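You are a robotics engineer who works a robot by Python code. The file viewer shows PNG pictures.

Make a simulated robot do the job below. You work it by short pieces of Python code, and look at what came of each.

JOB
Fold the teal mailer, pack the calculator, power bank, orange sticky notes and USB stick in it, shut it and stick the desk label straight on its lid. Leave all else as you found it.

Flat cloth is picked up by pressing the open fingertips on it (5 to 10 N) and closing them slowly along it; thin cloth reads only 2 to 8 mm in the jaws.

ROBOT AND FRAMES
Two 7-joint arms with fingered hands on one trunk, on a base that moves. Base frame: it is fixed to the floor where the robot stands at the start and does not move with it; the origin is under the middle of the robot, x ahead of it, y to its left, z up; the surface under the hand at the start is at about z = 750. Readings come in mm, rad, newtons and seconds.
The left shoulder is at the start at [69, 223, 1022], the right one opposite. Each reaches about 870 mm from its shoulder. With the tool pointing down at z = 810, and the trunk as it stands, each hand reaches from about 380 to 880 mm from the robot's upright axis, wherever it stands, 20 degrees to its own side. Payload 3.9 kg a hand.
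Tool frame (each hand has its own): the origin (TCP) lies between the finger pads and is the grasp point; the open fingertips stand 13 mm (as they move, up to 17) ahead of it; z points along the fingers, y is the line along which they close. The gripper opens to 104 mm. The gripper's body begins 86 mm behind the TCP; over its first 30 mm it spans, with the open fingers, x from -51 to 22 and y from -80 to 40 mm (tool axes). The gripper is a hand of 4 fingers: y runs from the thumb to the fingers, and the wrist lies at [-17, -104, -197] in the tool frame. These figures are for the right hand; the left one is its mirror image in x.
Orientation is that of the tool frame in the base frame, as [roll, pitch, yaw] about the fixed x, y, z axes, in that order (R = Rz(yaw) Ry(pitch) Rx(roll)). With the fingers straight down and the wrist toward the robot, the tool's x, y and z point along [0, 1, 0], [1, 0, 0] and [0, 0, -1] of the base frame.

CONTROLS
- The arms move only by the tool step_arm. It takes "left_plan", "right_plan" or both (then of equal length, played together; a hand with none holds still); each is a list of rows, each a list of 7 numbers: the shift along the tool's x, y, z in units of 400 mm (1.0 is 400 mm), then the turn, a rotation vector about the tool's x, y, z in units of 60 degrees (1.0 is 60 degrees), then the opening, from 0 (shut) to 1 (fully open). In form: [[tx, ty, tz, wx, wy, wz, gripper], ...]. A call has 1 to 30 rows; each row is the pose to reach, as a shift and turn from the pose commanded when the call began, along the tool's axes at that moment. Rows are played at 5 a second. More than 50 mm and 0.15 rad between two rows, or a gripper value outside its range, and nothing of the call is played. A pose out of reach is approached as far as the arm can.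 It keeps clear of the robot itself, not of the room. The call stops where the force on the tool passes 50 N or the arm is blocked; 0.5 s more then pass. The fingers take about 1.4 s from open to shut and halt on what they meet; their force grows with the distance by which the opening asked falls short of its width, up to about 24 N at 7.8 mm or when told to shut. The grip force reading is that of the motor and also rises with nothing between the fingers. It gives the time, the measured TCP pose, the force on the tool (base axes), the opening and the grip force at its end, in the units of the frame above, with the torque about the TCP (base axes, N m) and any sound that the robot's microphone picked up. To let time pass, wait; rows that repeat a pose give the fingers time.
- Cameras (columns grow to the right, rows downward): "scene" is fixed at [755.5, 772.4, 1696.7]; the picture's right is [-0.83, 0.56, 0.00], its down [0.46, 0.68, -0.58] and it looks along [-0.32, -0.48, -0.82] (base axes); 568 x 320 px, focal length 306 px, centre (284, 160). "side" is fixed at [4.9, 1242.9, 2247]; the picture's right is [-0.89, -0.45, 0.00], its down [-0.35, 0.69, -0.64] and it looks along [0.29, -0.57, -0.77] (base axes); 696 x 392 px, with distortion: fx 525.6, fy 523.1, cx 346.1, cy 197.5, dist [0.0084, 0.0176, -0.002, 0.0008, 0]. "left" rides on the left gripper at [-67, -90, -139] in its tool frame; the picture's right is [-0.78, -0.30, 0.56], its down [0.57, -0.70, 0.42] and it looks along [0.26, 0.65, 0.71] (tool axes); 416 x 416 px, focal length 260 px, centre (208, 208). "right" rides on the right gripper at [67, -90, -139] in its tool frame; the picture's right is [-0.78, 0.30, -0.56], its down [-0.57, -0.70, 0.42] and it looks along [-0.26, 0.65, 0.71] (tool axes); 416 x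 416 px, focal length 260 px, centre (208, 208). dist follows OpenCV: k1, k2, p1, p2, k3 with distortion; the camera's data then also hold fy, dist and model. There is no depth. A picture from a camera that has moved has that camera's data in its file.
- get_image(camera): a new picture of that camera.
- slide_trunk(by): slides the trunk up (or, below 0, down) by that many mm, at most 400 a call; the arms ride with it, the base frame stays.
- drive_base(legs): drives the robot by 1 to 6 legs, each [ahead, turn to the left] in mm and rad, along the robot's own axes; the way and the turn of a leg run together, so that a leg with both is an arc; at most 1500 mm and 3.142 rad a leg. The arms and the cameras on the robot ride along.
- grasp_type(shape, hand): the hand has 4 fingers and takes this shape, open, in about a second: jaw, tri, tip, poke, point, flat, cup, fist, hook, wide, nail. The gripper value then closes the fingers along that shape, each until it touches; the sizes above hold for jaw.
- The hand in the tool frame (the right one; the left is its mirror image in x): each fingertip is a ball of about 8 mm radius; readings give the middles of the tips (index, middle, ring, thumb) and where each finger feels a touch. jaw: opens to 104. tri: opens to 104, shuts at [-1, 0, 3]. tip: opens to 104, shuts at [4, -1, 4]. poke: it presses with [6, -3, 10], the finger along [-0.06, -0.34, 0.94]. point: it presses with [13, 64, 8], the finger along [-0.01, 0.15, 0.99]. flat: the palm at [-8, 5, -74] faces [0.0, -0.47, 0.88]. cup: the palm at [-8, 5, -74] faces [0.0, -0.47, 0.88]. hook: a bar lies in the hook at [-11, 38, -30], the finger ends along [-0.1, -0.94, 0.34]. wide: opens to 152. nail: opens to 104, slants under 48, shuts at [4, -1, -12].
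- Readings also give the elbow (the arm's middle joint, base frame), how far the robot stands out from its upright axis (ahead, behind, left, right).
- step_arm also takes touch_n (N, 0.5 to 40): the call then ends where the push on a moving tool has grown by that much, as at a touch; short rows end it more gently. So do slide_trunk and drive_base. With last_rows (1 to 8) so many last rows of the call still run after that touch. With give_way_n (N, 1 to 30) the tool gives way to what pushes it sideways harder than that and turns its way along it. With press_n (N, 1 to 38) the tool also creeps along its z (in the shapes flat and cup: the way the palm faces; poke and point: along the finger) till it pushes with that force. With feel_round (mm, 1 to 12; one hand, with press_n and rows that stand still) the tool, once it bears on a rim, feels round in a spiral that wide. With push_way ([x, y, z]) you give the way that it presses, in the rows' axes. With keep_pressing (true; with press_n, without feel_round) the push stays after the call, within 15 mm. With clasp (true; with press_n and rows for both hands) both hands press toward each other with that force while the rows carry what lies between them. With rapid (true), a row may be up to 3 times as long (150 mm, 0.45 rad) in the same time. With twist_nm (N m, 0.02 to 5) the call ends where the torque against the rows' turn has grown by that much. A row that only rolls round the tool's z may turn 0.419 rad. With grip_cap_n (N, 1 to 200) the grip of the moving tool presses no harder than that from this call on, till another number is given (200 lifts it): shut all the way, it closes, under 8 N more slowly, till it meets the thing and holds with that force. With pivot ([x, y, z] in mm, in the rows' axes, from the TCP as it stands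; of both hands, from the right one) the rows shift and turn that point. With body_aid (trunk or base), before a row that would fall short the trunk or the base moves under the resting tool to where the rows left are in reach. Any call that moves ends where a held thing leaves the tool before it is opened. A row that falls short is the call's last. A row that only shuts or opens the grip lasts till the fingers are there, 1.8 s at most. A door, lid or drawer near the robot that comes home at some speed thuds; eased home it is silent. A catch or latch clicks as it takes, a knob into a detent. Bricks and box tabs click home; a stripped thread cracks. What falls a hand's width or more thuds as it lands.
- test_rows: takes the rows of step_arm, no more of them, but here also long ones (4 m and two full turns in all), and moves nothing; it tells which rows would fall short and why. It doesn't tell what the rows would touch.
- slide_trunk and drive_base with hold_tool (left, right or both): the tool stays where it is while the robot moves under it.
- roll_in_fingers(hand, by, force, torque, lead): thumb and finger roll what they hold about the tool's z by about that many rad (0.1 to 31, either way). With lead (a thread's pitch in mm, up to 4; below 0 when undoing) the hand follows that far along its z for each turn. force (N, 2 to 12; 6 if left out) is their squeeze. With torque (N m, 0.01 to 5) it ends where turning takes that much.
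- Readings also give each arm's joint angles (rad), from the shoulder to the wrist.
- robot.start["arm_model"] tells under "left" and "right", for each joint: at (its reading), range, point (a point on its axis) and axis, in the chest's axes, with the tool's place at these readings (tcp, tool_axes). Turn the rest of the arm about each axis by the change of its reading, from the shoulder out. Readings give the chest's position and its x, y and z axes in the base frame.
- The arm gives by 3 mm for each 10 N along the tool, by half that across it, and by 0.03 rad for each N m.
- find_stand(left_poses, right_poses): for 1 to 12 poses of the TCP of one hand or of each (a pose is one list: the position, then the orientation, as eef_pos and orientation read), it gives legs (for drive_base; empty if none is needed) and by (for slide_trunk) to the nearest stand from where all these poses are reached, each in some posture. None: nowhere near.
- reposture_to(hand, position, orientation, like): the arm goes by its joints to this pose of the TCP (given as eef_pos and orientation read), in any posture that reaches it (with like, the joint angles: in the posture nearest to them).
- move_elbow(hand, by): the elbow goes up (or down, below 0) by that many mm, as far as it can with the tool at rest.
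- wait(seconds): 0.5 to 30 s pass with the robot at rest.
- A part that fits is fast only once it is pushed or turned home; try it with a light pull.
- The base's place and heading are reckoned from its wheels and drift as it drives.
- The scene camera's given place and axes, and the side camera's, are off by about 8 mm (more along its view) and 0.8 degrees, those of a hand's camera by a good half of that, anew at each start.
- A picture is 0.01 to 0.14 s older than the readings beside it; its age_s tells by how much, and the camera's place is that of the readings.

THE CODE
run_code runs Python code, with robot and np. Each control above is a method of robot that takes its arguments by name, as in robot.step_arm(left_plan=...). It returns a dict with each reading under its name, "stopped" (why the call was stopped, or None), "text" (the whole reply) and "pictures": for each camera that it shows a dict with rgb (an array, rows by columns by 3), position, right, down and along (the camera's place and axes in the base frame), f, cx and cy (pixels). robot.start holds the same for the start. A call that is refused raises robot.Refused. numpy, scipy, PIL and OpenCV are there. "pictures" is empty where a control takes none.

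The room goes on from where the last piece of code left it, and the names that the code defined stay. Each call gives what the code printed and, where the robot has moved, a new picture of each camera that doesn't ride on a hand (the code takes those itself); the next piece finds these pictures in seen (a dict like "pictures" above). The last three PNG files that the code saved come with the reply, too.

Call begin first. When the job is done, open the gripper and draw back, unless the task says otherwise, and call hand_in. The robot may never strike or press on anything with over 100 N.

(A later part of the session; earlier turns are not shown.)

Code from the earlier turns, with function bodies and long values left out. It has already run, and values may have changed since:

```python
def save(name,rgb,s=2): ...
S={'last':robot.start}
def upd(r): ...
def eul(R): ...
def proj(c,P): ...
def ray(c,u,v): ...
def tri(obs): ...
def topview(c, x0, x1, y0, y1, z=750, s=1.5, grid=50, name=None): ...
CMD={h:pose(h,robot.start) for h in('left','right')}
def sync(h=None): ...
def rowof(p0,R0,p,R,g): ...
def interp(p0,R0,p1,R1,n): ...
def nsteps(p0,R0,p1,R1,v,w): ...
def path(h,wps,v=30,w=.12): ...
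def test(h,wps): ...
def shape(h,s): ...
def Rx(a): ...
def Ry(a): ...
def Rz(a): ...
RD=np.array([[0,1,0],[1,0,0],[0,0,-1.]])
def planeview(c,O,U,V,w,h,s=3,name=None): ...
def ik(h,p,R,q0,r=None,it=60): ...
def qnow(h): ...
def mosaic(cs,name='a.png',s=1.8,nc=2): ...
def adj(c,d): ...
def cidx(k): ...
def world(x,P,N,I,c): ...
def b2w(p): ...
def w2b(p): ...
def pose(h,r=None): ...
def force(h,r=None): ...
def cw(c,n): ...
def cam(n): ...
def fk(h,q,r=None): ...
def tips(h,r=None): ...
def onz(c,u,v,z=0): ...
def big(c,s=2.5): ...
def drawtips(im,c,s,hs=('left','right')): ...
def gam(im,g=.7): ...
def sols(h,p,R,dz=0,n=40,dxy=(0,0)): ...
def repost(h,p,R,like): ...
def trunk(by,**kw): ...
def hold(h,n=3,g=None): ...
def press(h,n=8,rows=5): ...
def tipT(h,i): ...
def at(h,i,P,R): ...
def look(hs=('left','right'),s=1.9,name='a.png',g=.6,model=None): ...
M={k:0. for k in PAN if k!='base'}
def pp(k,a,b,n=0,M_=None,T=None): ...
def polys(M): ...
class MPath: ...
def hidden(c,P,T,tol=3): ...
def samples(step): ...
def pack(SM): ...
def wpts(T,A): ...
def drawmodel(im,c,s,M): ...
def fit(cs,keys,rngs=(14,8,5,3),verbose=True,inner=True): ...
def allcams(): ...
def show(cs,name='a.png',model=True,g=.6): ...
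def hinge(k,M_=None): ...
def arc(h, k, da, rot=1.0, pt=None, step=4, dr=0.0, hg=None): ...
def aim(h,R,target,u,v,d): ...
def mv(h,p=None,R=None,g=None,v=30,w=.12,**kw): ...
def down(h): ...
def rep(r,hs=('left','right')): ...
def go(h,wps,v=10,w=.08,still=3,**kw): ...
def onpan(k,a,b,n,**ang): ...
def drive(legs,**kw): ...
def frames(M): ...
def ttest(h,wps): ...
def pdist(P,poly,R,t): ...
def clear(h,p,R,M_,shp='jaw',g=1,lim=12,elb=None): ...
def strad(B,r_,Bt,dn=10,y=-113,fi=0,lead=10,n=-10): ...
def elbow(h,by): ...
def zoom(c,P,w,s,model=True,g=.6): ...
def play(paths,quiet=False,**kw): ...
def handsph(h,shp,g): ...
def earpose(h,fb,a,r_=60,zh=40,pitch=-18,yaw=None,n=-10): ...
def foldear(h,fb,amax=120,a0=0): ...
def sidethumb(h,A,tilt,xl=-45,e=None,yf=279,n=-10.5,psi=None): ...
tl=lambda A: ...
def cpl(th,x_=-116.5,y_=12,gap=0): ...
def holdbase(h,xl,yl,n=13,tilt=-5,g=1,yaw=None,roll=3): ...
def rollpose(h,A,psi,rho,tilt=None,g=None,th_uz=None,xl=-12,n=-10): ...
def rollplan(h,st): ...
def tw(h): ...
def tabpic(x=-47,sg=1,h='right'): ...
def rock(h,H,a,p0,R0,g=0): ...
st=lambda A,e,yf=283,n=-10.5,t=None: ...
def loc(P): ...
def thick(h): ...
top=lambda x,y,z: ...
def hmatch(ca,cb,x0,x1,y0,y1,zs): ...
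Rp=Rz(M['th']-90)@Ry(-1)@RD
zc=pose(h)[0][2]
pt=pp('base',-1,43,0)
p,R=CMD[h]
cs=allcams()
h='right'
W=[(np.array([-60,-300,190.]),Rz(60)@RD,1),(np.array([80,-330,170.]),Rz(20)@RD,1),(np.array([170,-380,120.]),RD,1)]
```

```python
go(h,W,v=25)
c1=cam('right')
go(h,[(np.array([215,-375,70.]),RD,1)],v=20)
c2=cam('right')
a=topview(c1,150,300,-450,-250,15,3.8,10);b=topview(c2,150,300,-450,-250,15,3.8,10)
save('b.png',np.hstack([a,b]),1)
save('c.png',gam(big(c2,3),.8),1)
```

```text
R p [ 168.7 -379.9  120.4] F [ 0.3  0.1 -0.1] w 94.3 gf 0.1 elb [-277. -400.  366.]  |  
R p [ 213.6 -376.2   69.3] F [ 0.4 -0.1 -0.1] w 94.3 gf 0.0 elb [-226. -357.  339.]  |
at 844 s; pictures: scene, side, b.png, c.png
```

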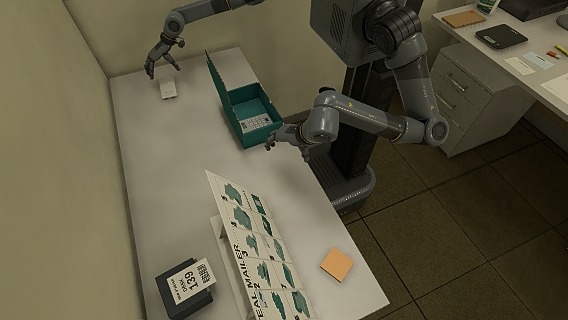

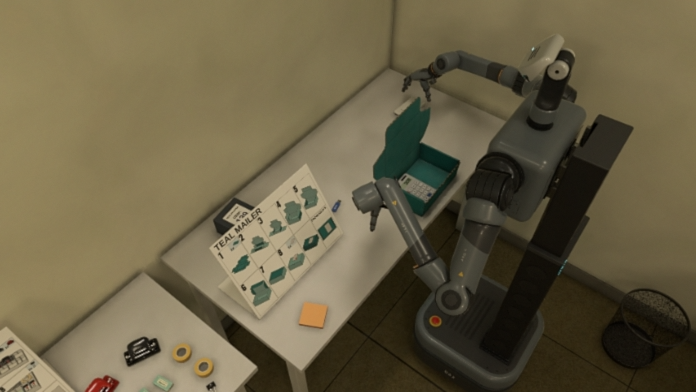

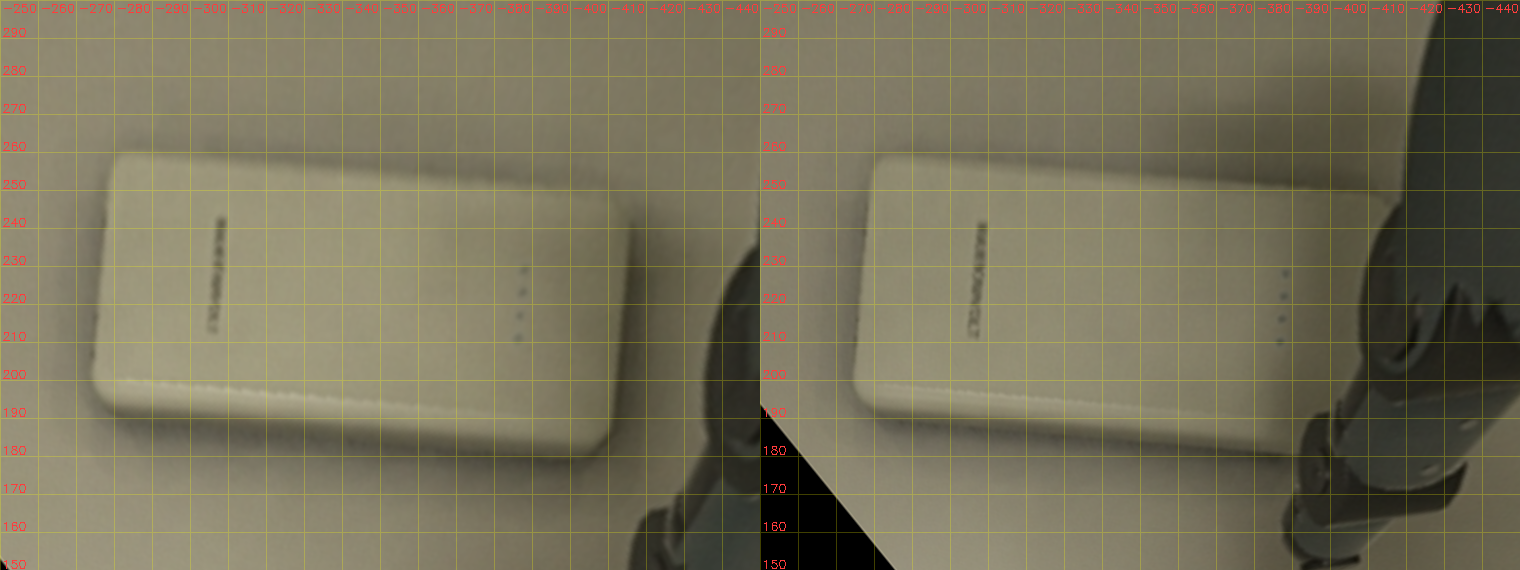

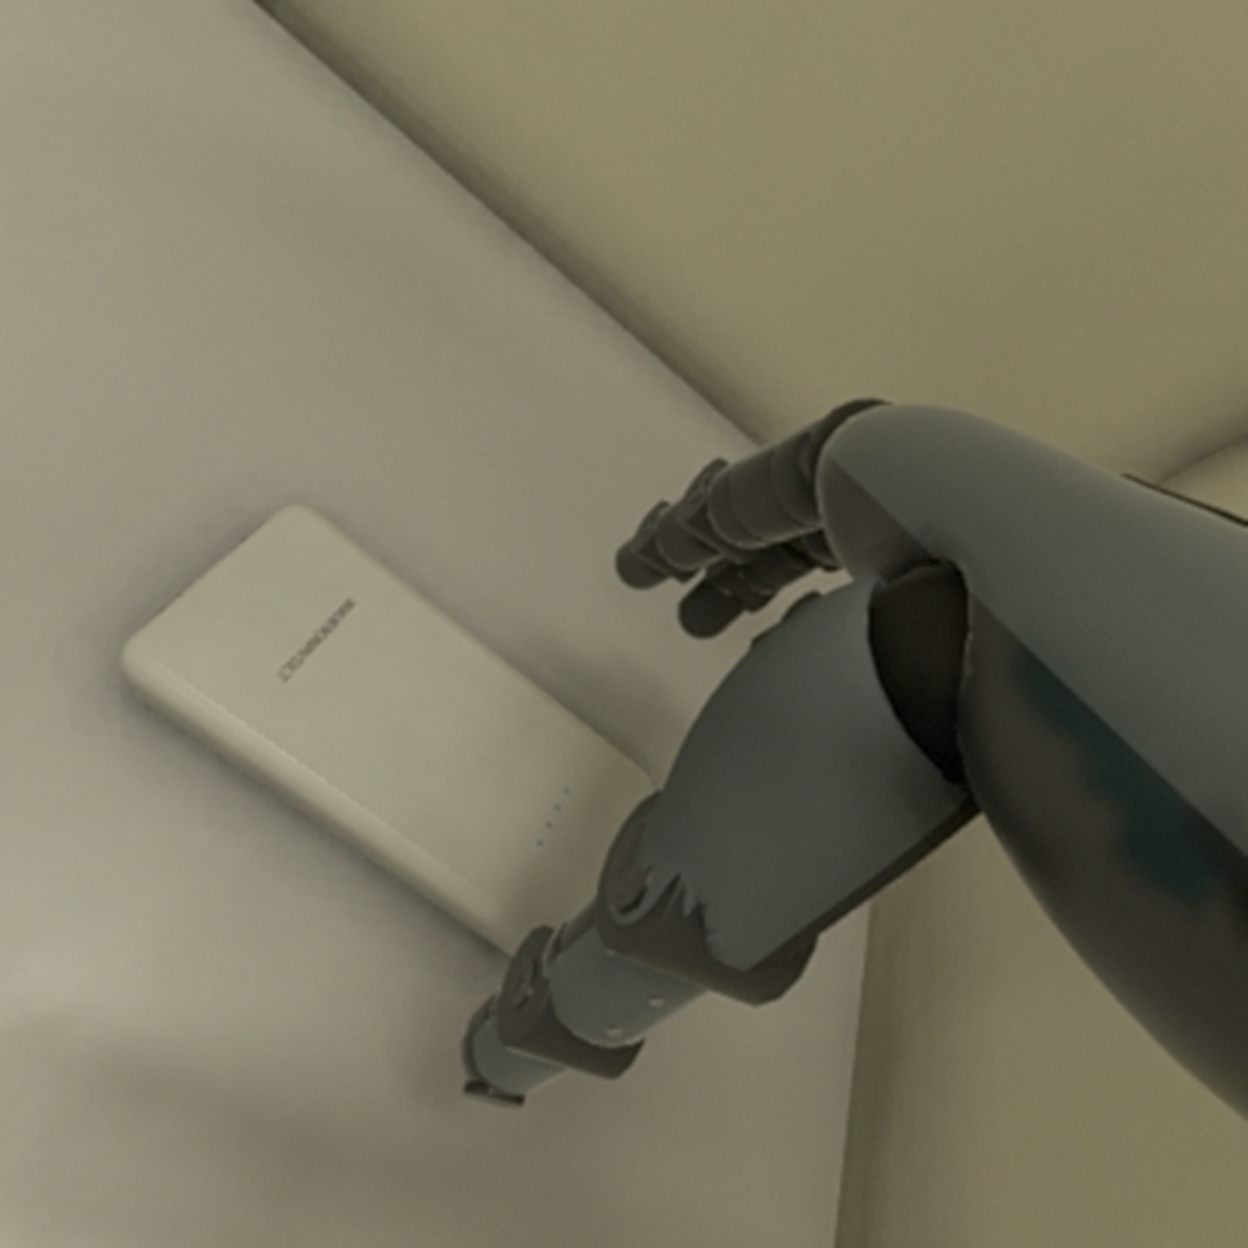

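```python
def pick(h,pc,yaw,g0,cap=16,tilt=-1,up=2,zs=30,gc=0):
    Rc=Rz(yaw)@Ry(tilt)@RD
    go(h,[(pc+[0,0,zs+25],Rc,g0),(pc+[0,0,zs],Rc,g0)],v=12,still=1,quiet=True)
    r=go(h,[(pc+[0,0,6],Rc,g0)],v=3,still=0,touch_n=2.5,quiet=True); zt=pose(h)[0][2]; print('touch z',round(zt,1),tips(h).round(0).tolist())
    r=go(h,[(pc+[0,0,zt+up],Rc,g0)],v=3,still=2,quiet=True)
    r=play({h:hold(h,7,g=gc)},grip_cap_n=cap); print(tips(h).round(0).tolist())
    sync(h);p,R=CMD[h]
    r=go(h,[(p+[0,0,25],R,gc)],v=4,still=4)
    c=cam(h); im=gam(big(c,3),.7); drawtips(im,c,3);save('b.png',im,1)
pick('right',np.array([222.4,-340,0]),-5.2,.82,cap=20)
```

```text
touch z 12.4 [[271.0, -334.0, 10.0], [269.0, -356.0, 10.0], [268.0, -379.0, 12.0], [168.0, -336.0, 8.0]]
R p [ 223.6 -339.8   12.6] F [-0.2  0.2  0. ] w 62.6 gf 20.0 elb [-217. -306.  297.] T{'i': [10, 33, 4], 'm': [-11, 33, 4], 'r': [-33, 33, 2], 't': [0, -35, 4]} |  
[[262.0, -333.0, 9.0], [262.0, -355.0, 9.0], [259.0, -376.0, 13.0], [183.0, -336.0, 9.0]]
R p [ 225. -339.   39.] F [-0.   0.  -2.2] w 62.7 gf 19.5 elb [-220. -321.  301.] T{'i': [10, 32, 4], 'm': [-11, 33, 5], 'r': [-34, 32, 2], 't': [0, -34, 2]} |
at 855 s; pictures: scene, side, b.png
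```

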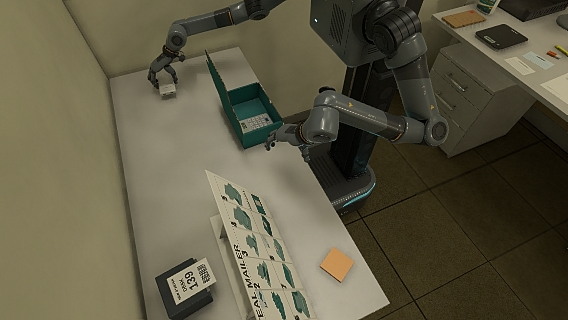

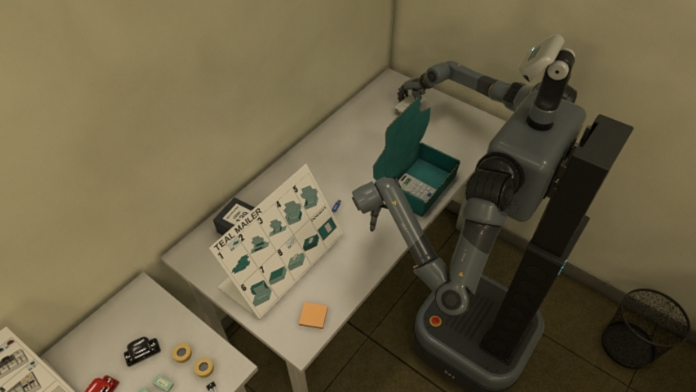

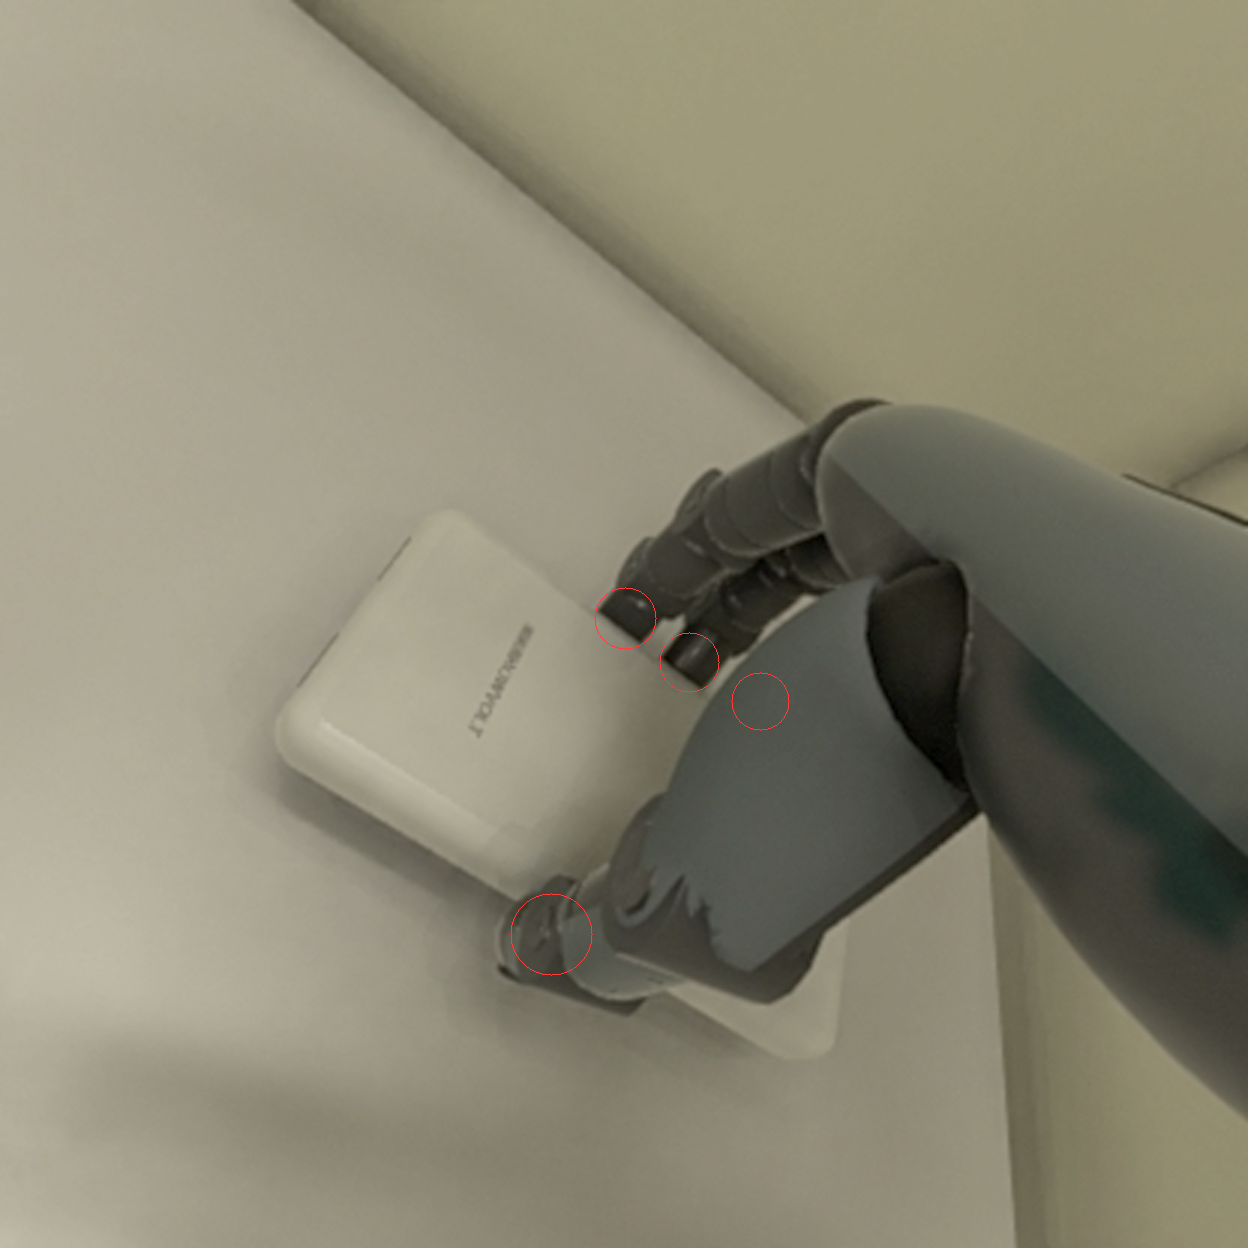

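```python
T1=Ry(-1)@RD;Rp=Rz(M['th']+90)@T1
pt=pp('base',-1,-60.5,0);pt[2]=0
p,R=CMD[h]
W=[(p+[-20,0,85],R,0),(np.array([60,-335,130.]),Rz(10)@T1,0),(np.array([-70,-300,130.]),Rz(50)@T1,0),(np.array([-75,-190,130.]),Rp,0),(pt+[0,0,108],Rp,0)]
print(ttest(h,[w[:2] for w in W]+[(pt+[0,0,15],Rp)])); print(clear(h,pt+[0,0,16],Rp,M,'jaw',.66))
go(h,W,v=14,w=.07)
cs=allcams(); fit(cs,['x','y','th'],[4,4,2]); show(cs)
zc=pose(h)[0][2]
topview(cs[1],-150,50,-150,120,zc+1,5,10,'b.png'); print(M['x'],M['y'],M['th'])
```

```text
every row is in reach
base:mtip=1 base:ttip=1 base:itip=2 eFR:tmcp=0 eFR:tip2=5 eFR:tb2=6 eBR:tmcp=5 eBR:tip2=6 eBR:tb2=8 oR:tb2=2 oR:tmcp=2 oR:tip2=6 sR:tb2=-5 sR:tbase=7 sR:tmcp=7 iR:tb2=-5 iR:tmcp=-5 iR:tip2=-1 table:mtip=4
R p [-49.6 -64.1 111.8] F [-0.1  0.1 -2.4] w 61.4 gf 20.2 elb [-335. -325.  253.] T{'i': [10, 33, 3], 'm': [-11, 33, 4], 'r': [-33, 33, 2], 't': [0, -34, 3]} |  
x=-50.9±0.2 y=-1.6±0.3 th=1.1±0.1 n [104, 63, 180, 125] med 0.84
-50.93089830556258 -1.6118894755706998 1.057118679739347
at 866 s; pictures: scene, side, a.png, b.png
```

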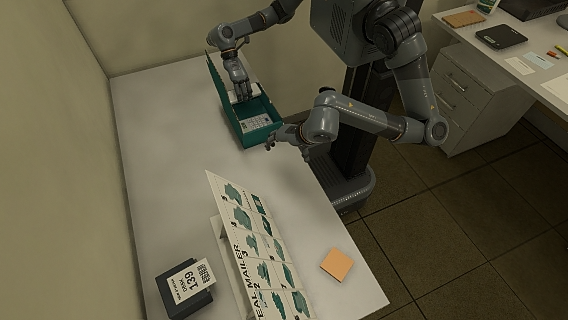

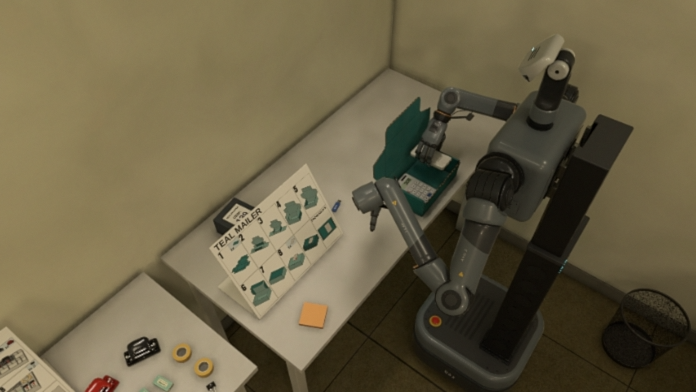

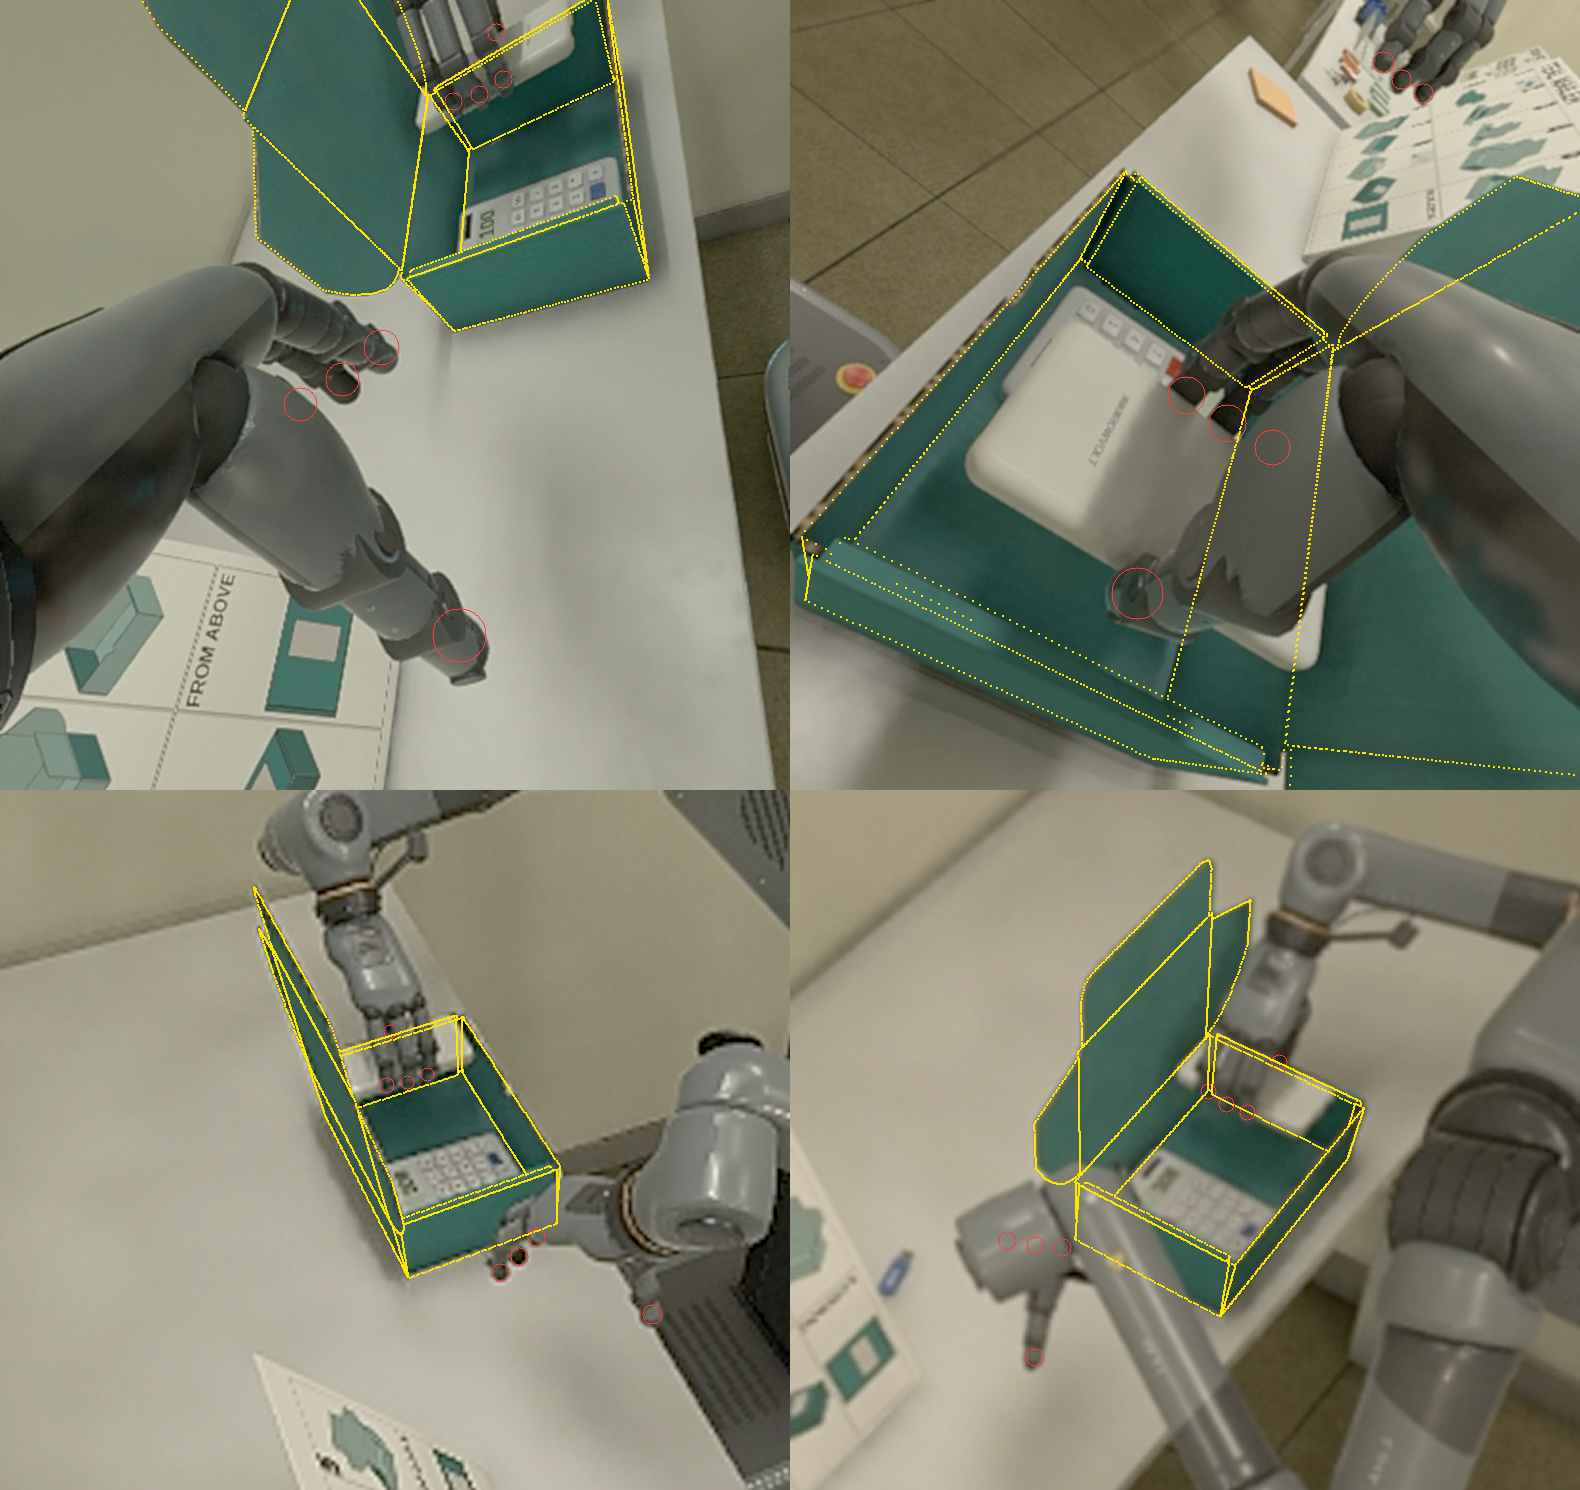

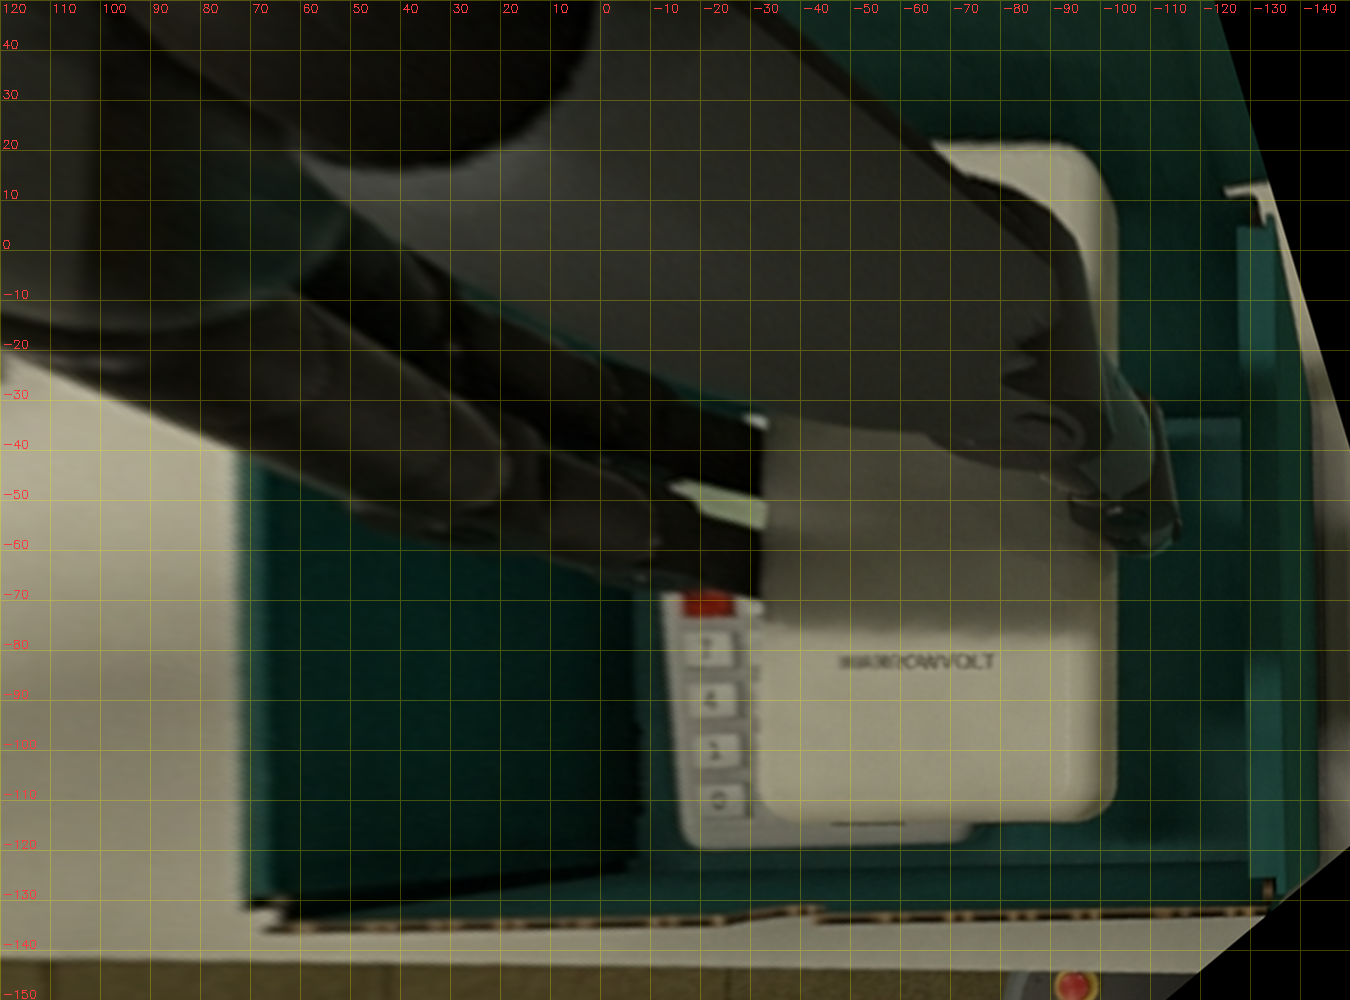

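```python
pt=np.array([-52.5,-61.5,0])
r=go(h,[(pt+[0,0,60],Rp,0)],v=6,still=1)
r=go(h,[(pt+[0,0,10],Rp,0)],v=3,still=0,touch_n=3); print(tips(h).round(0))
cs=allcams(); show(cs)
```

```text
R p [-50.4 -59.9  63.4] F [ 0.2 -0.5 -3.1] w 60.3 gf 20.0 elb [-345. -311.  246.] T{'i': [10, 33, 4], 'm': [-12, 33, 4], 'r': [-32, 33, 2], 't': [0, -35, 3]} |  
R p [-51.4 -61.   20.1] F [ 0.8  0.6 -2.2] w 61.3 gf 19.7 elb [-345. -305.  240.] T{'i': [10, 33, 4], 'm': [-10, 33, 4], 'r': [-32, 32, 2], 't': [0, -34, 3]} | STOP stopped in row 17 (right hand): the force on the tool changed by as much as was asked; the 
[[ -62.  -23.   17.]
 [ -40.  -22.   17.]
 [ -18.  -23.   20.]
 [ -51. -101.   16.]]
at 873 s; pictures: scene, side, a.png
```

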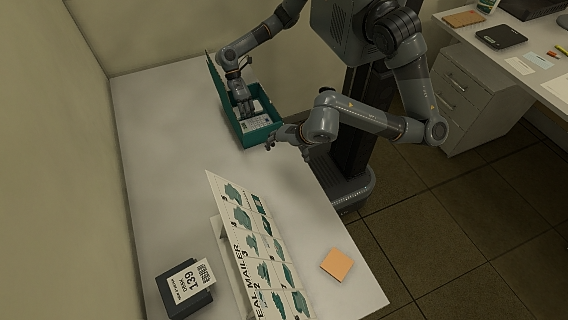

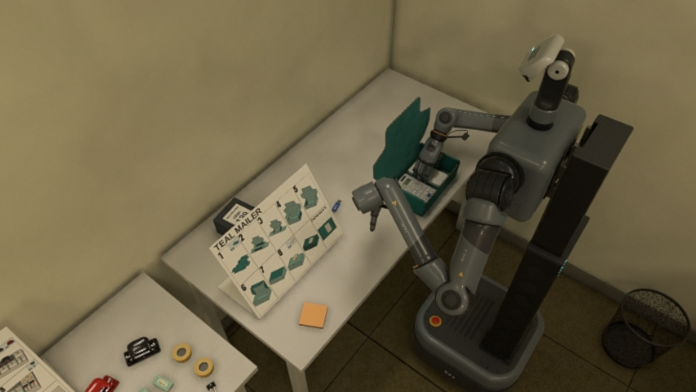

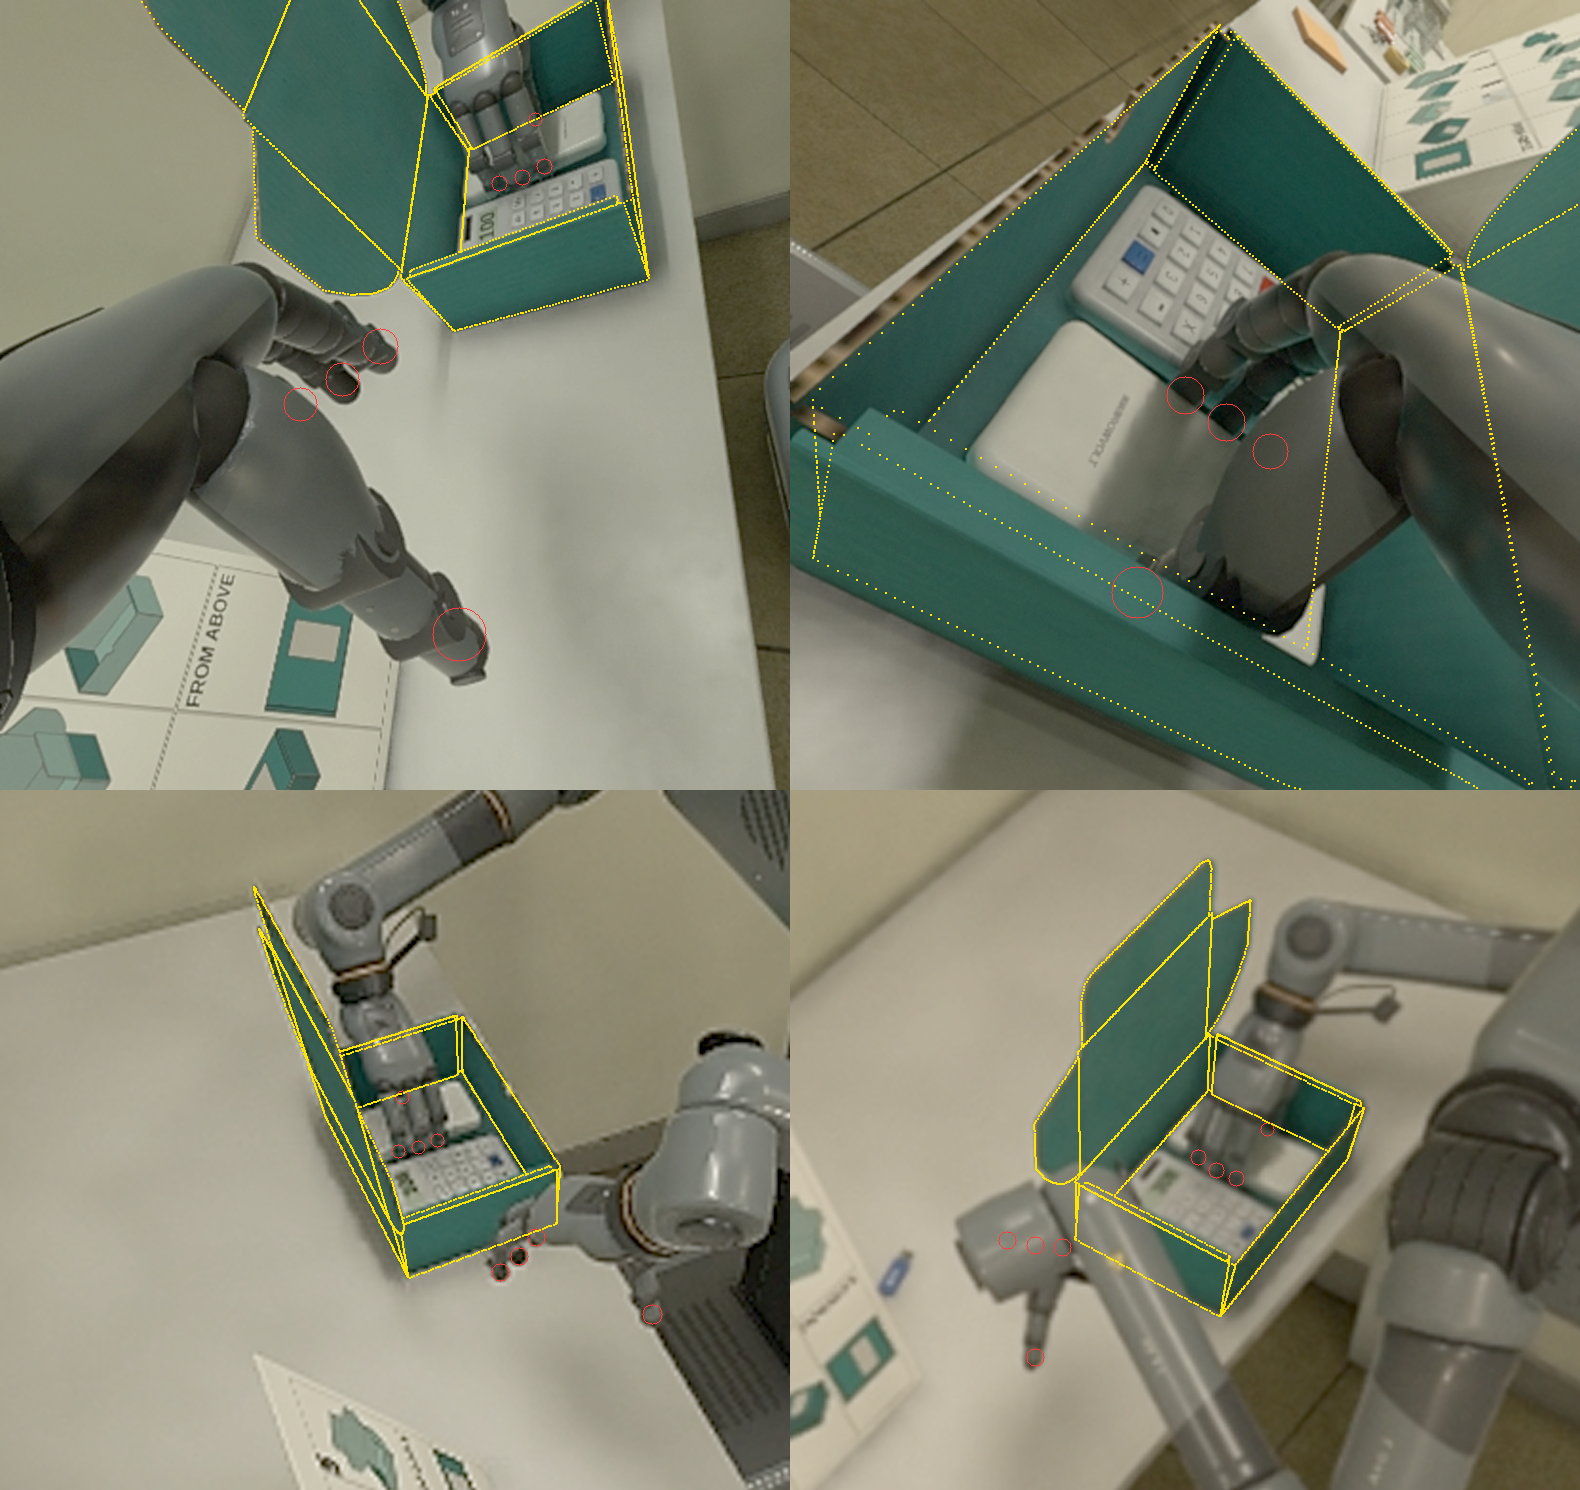

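```python
r=go(h,[(pt+[0,3,20],Rp,0)],v=2,still=1)
r=go(h,[(pt+[0,3,13],Rp,0)],v=1.5,still=0,touch_n=5); print(tips(h).round(0))
sync(h)
r=play({h:hold(h,5,g=.68)},grip_cap_n=200); print(tips(h).round(0))
p,R=CMD[h]
go(h,[(p+[0,0,30],R,.68),(p+[0,0,115],R,.68),(p+[-20,-150,170],R,.68)],v=10)
cs=allcams(); fit(cs,['x','y','th'],[4,4,2]); show(cs)
topview(cs[1],-150,50,-150,120,18,5,10,'b.png')
```

```text
R p [-51.2 -58.8  22. ] F [ 0.4 -0.8 -0.5] w 61.6 gf 19.9 elb [-345. -305.  240.] T{'i': [10, 34, 4], 'm': [-11, 38, 4], 'r': [-33, 32, 2], 't': [0, -35, 3]} |  
R p [-51.1 -57.   17.8] F [-0.2 -0.2 -1.7] w 60.3 gf 19.9 elb [-347. -305.  238.] T{'i': [11, 34, 4], 'm': [-11, 34, 4], 'r': [-33, 33, 2], 't': [0, -34, 4]} | STOP stopped in row 4 (right hand): the force on the tool changed by as much as was asked; the  
[[-62. -19.  14.]
 [-40. -18.  14.]
 [-17. -19.  17.]
 [-53. -97.  14.]]
R p [-51.1 -57.2  17.8] F [ 0.  -0.6 -0.1] w 73.1 gf 0.0 elb [-347. -305.  238.]  |  
[[ -62.  -16.   15.]
 [ -41.  -12.   14.]
 [ -19.  -15.   18.]
 [ -51. -102.   14.]]
R p [ -71.6 -207.2  189.1] F [ 0.1  0.2 -0.2] w 71.7 gf 0.1 elb [-380. -381.  306.]  |  
x=-51.3±0.1 y=-1.9±0.2 th=0.9±0.1 n [135, 100, 213, 179] med 0.71
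at 884 s; pictures: scene, side, a.png, b.png
```

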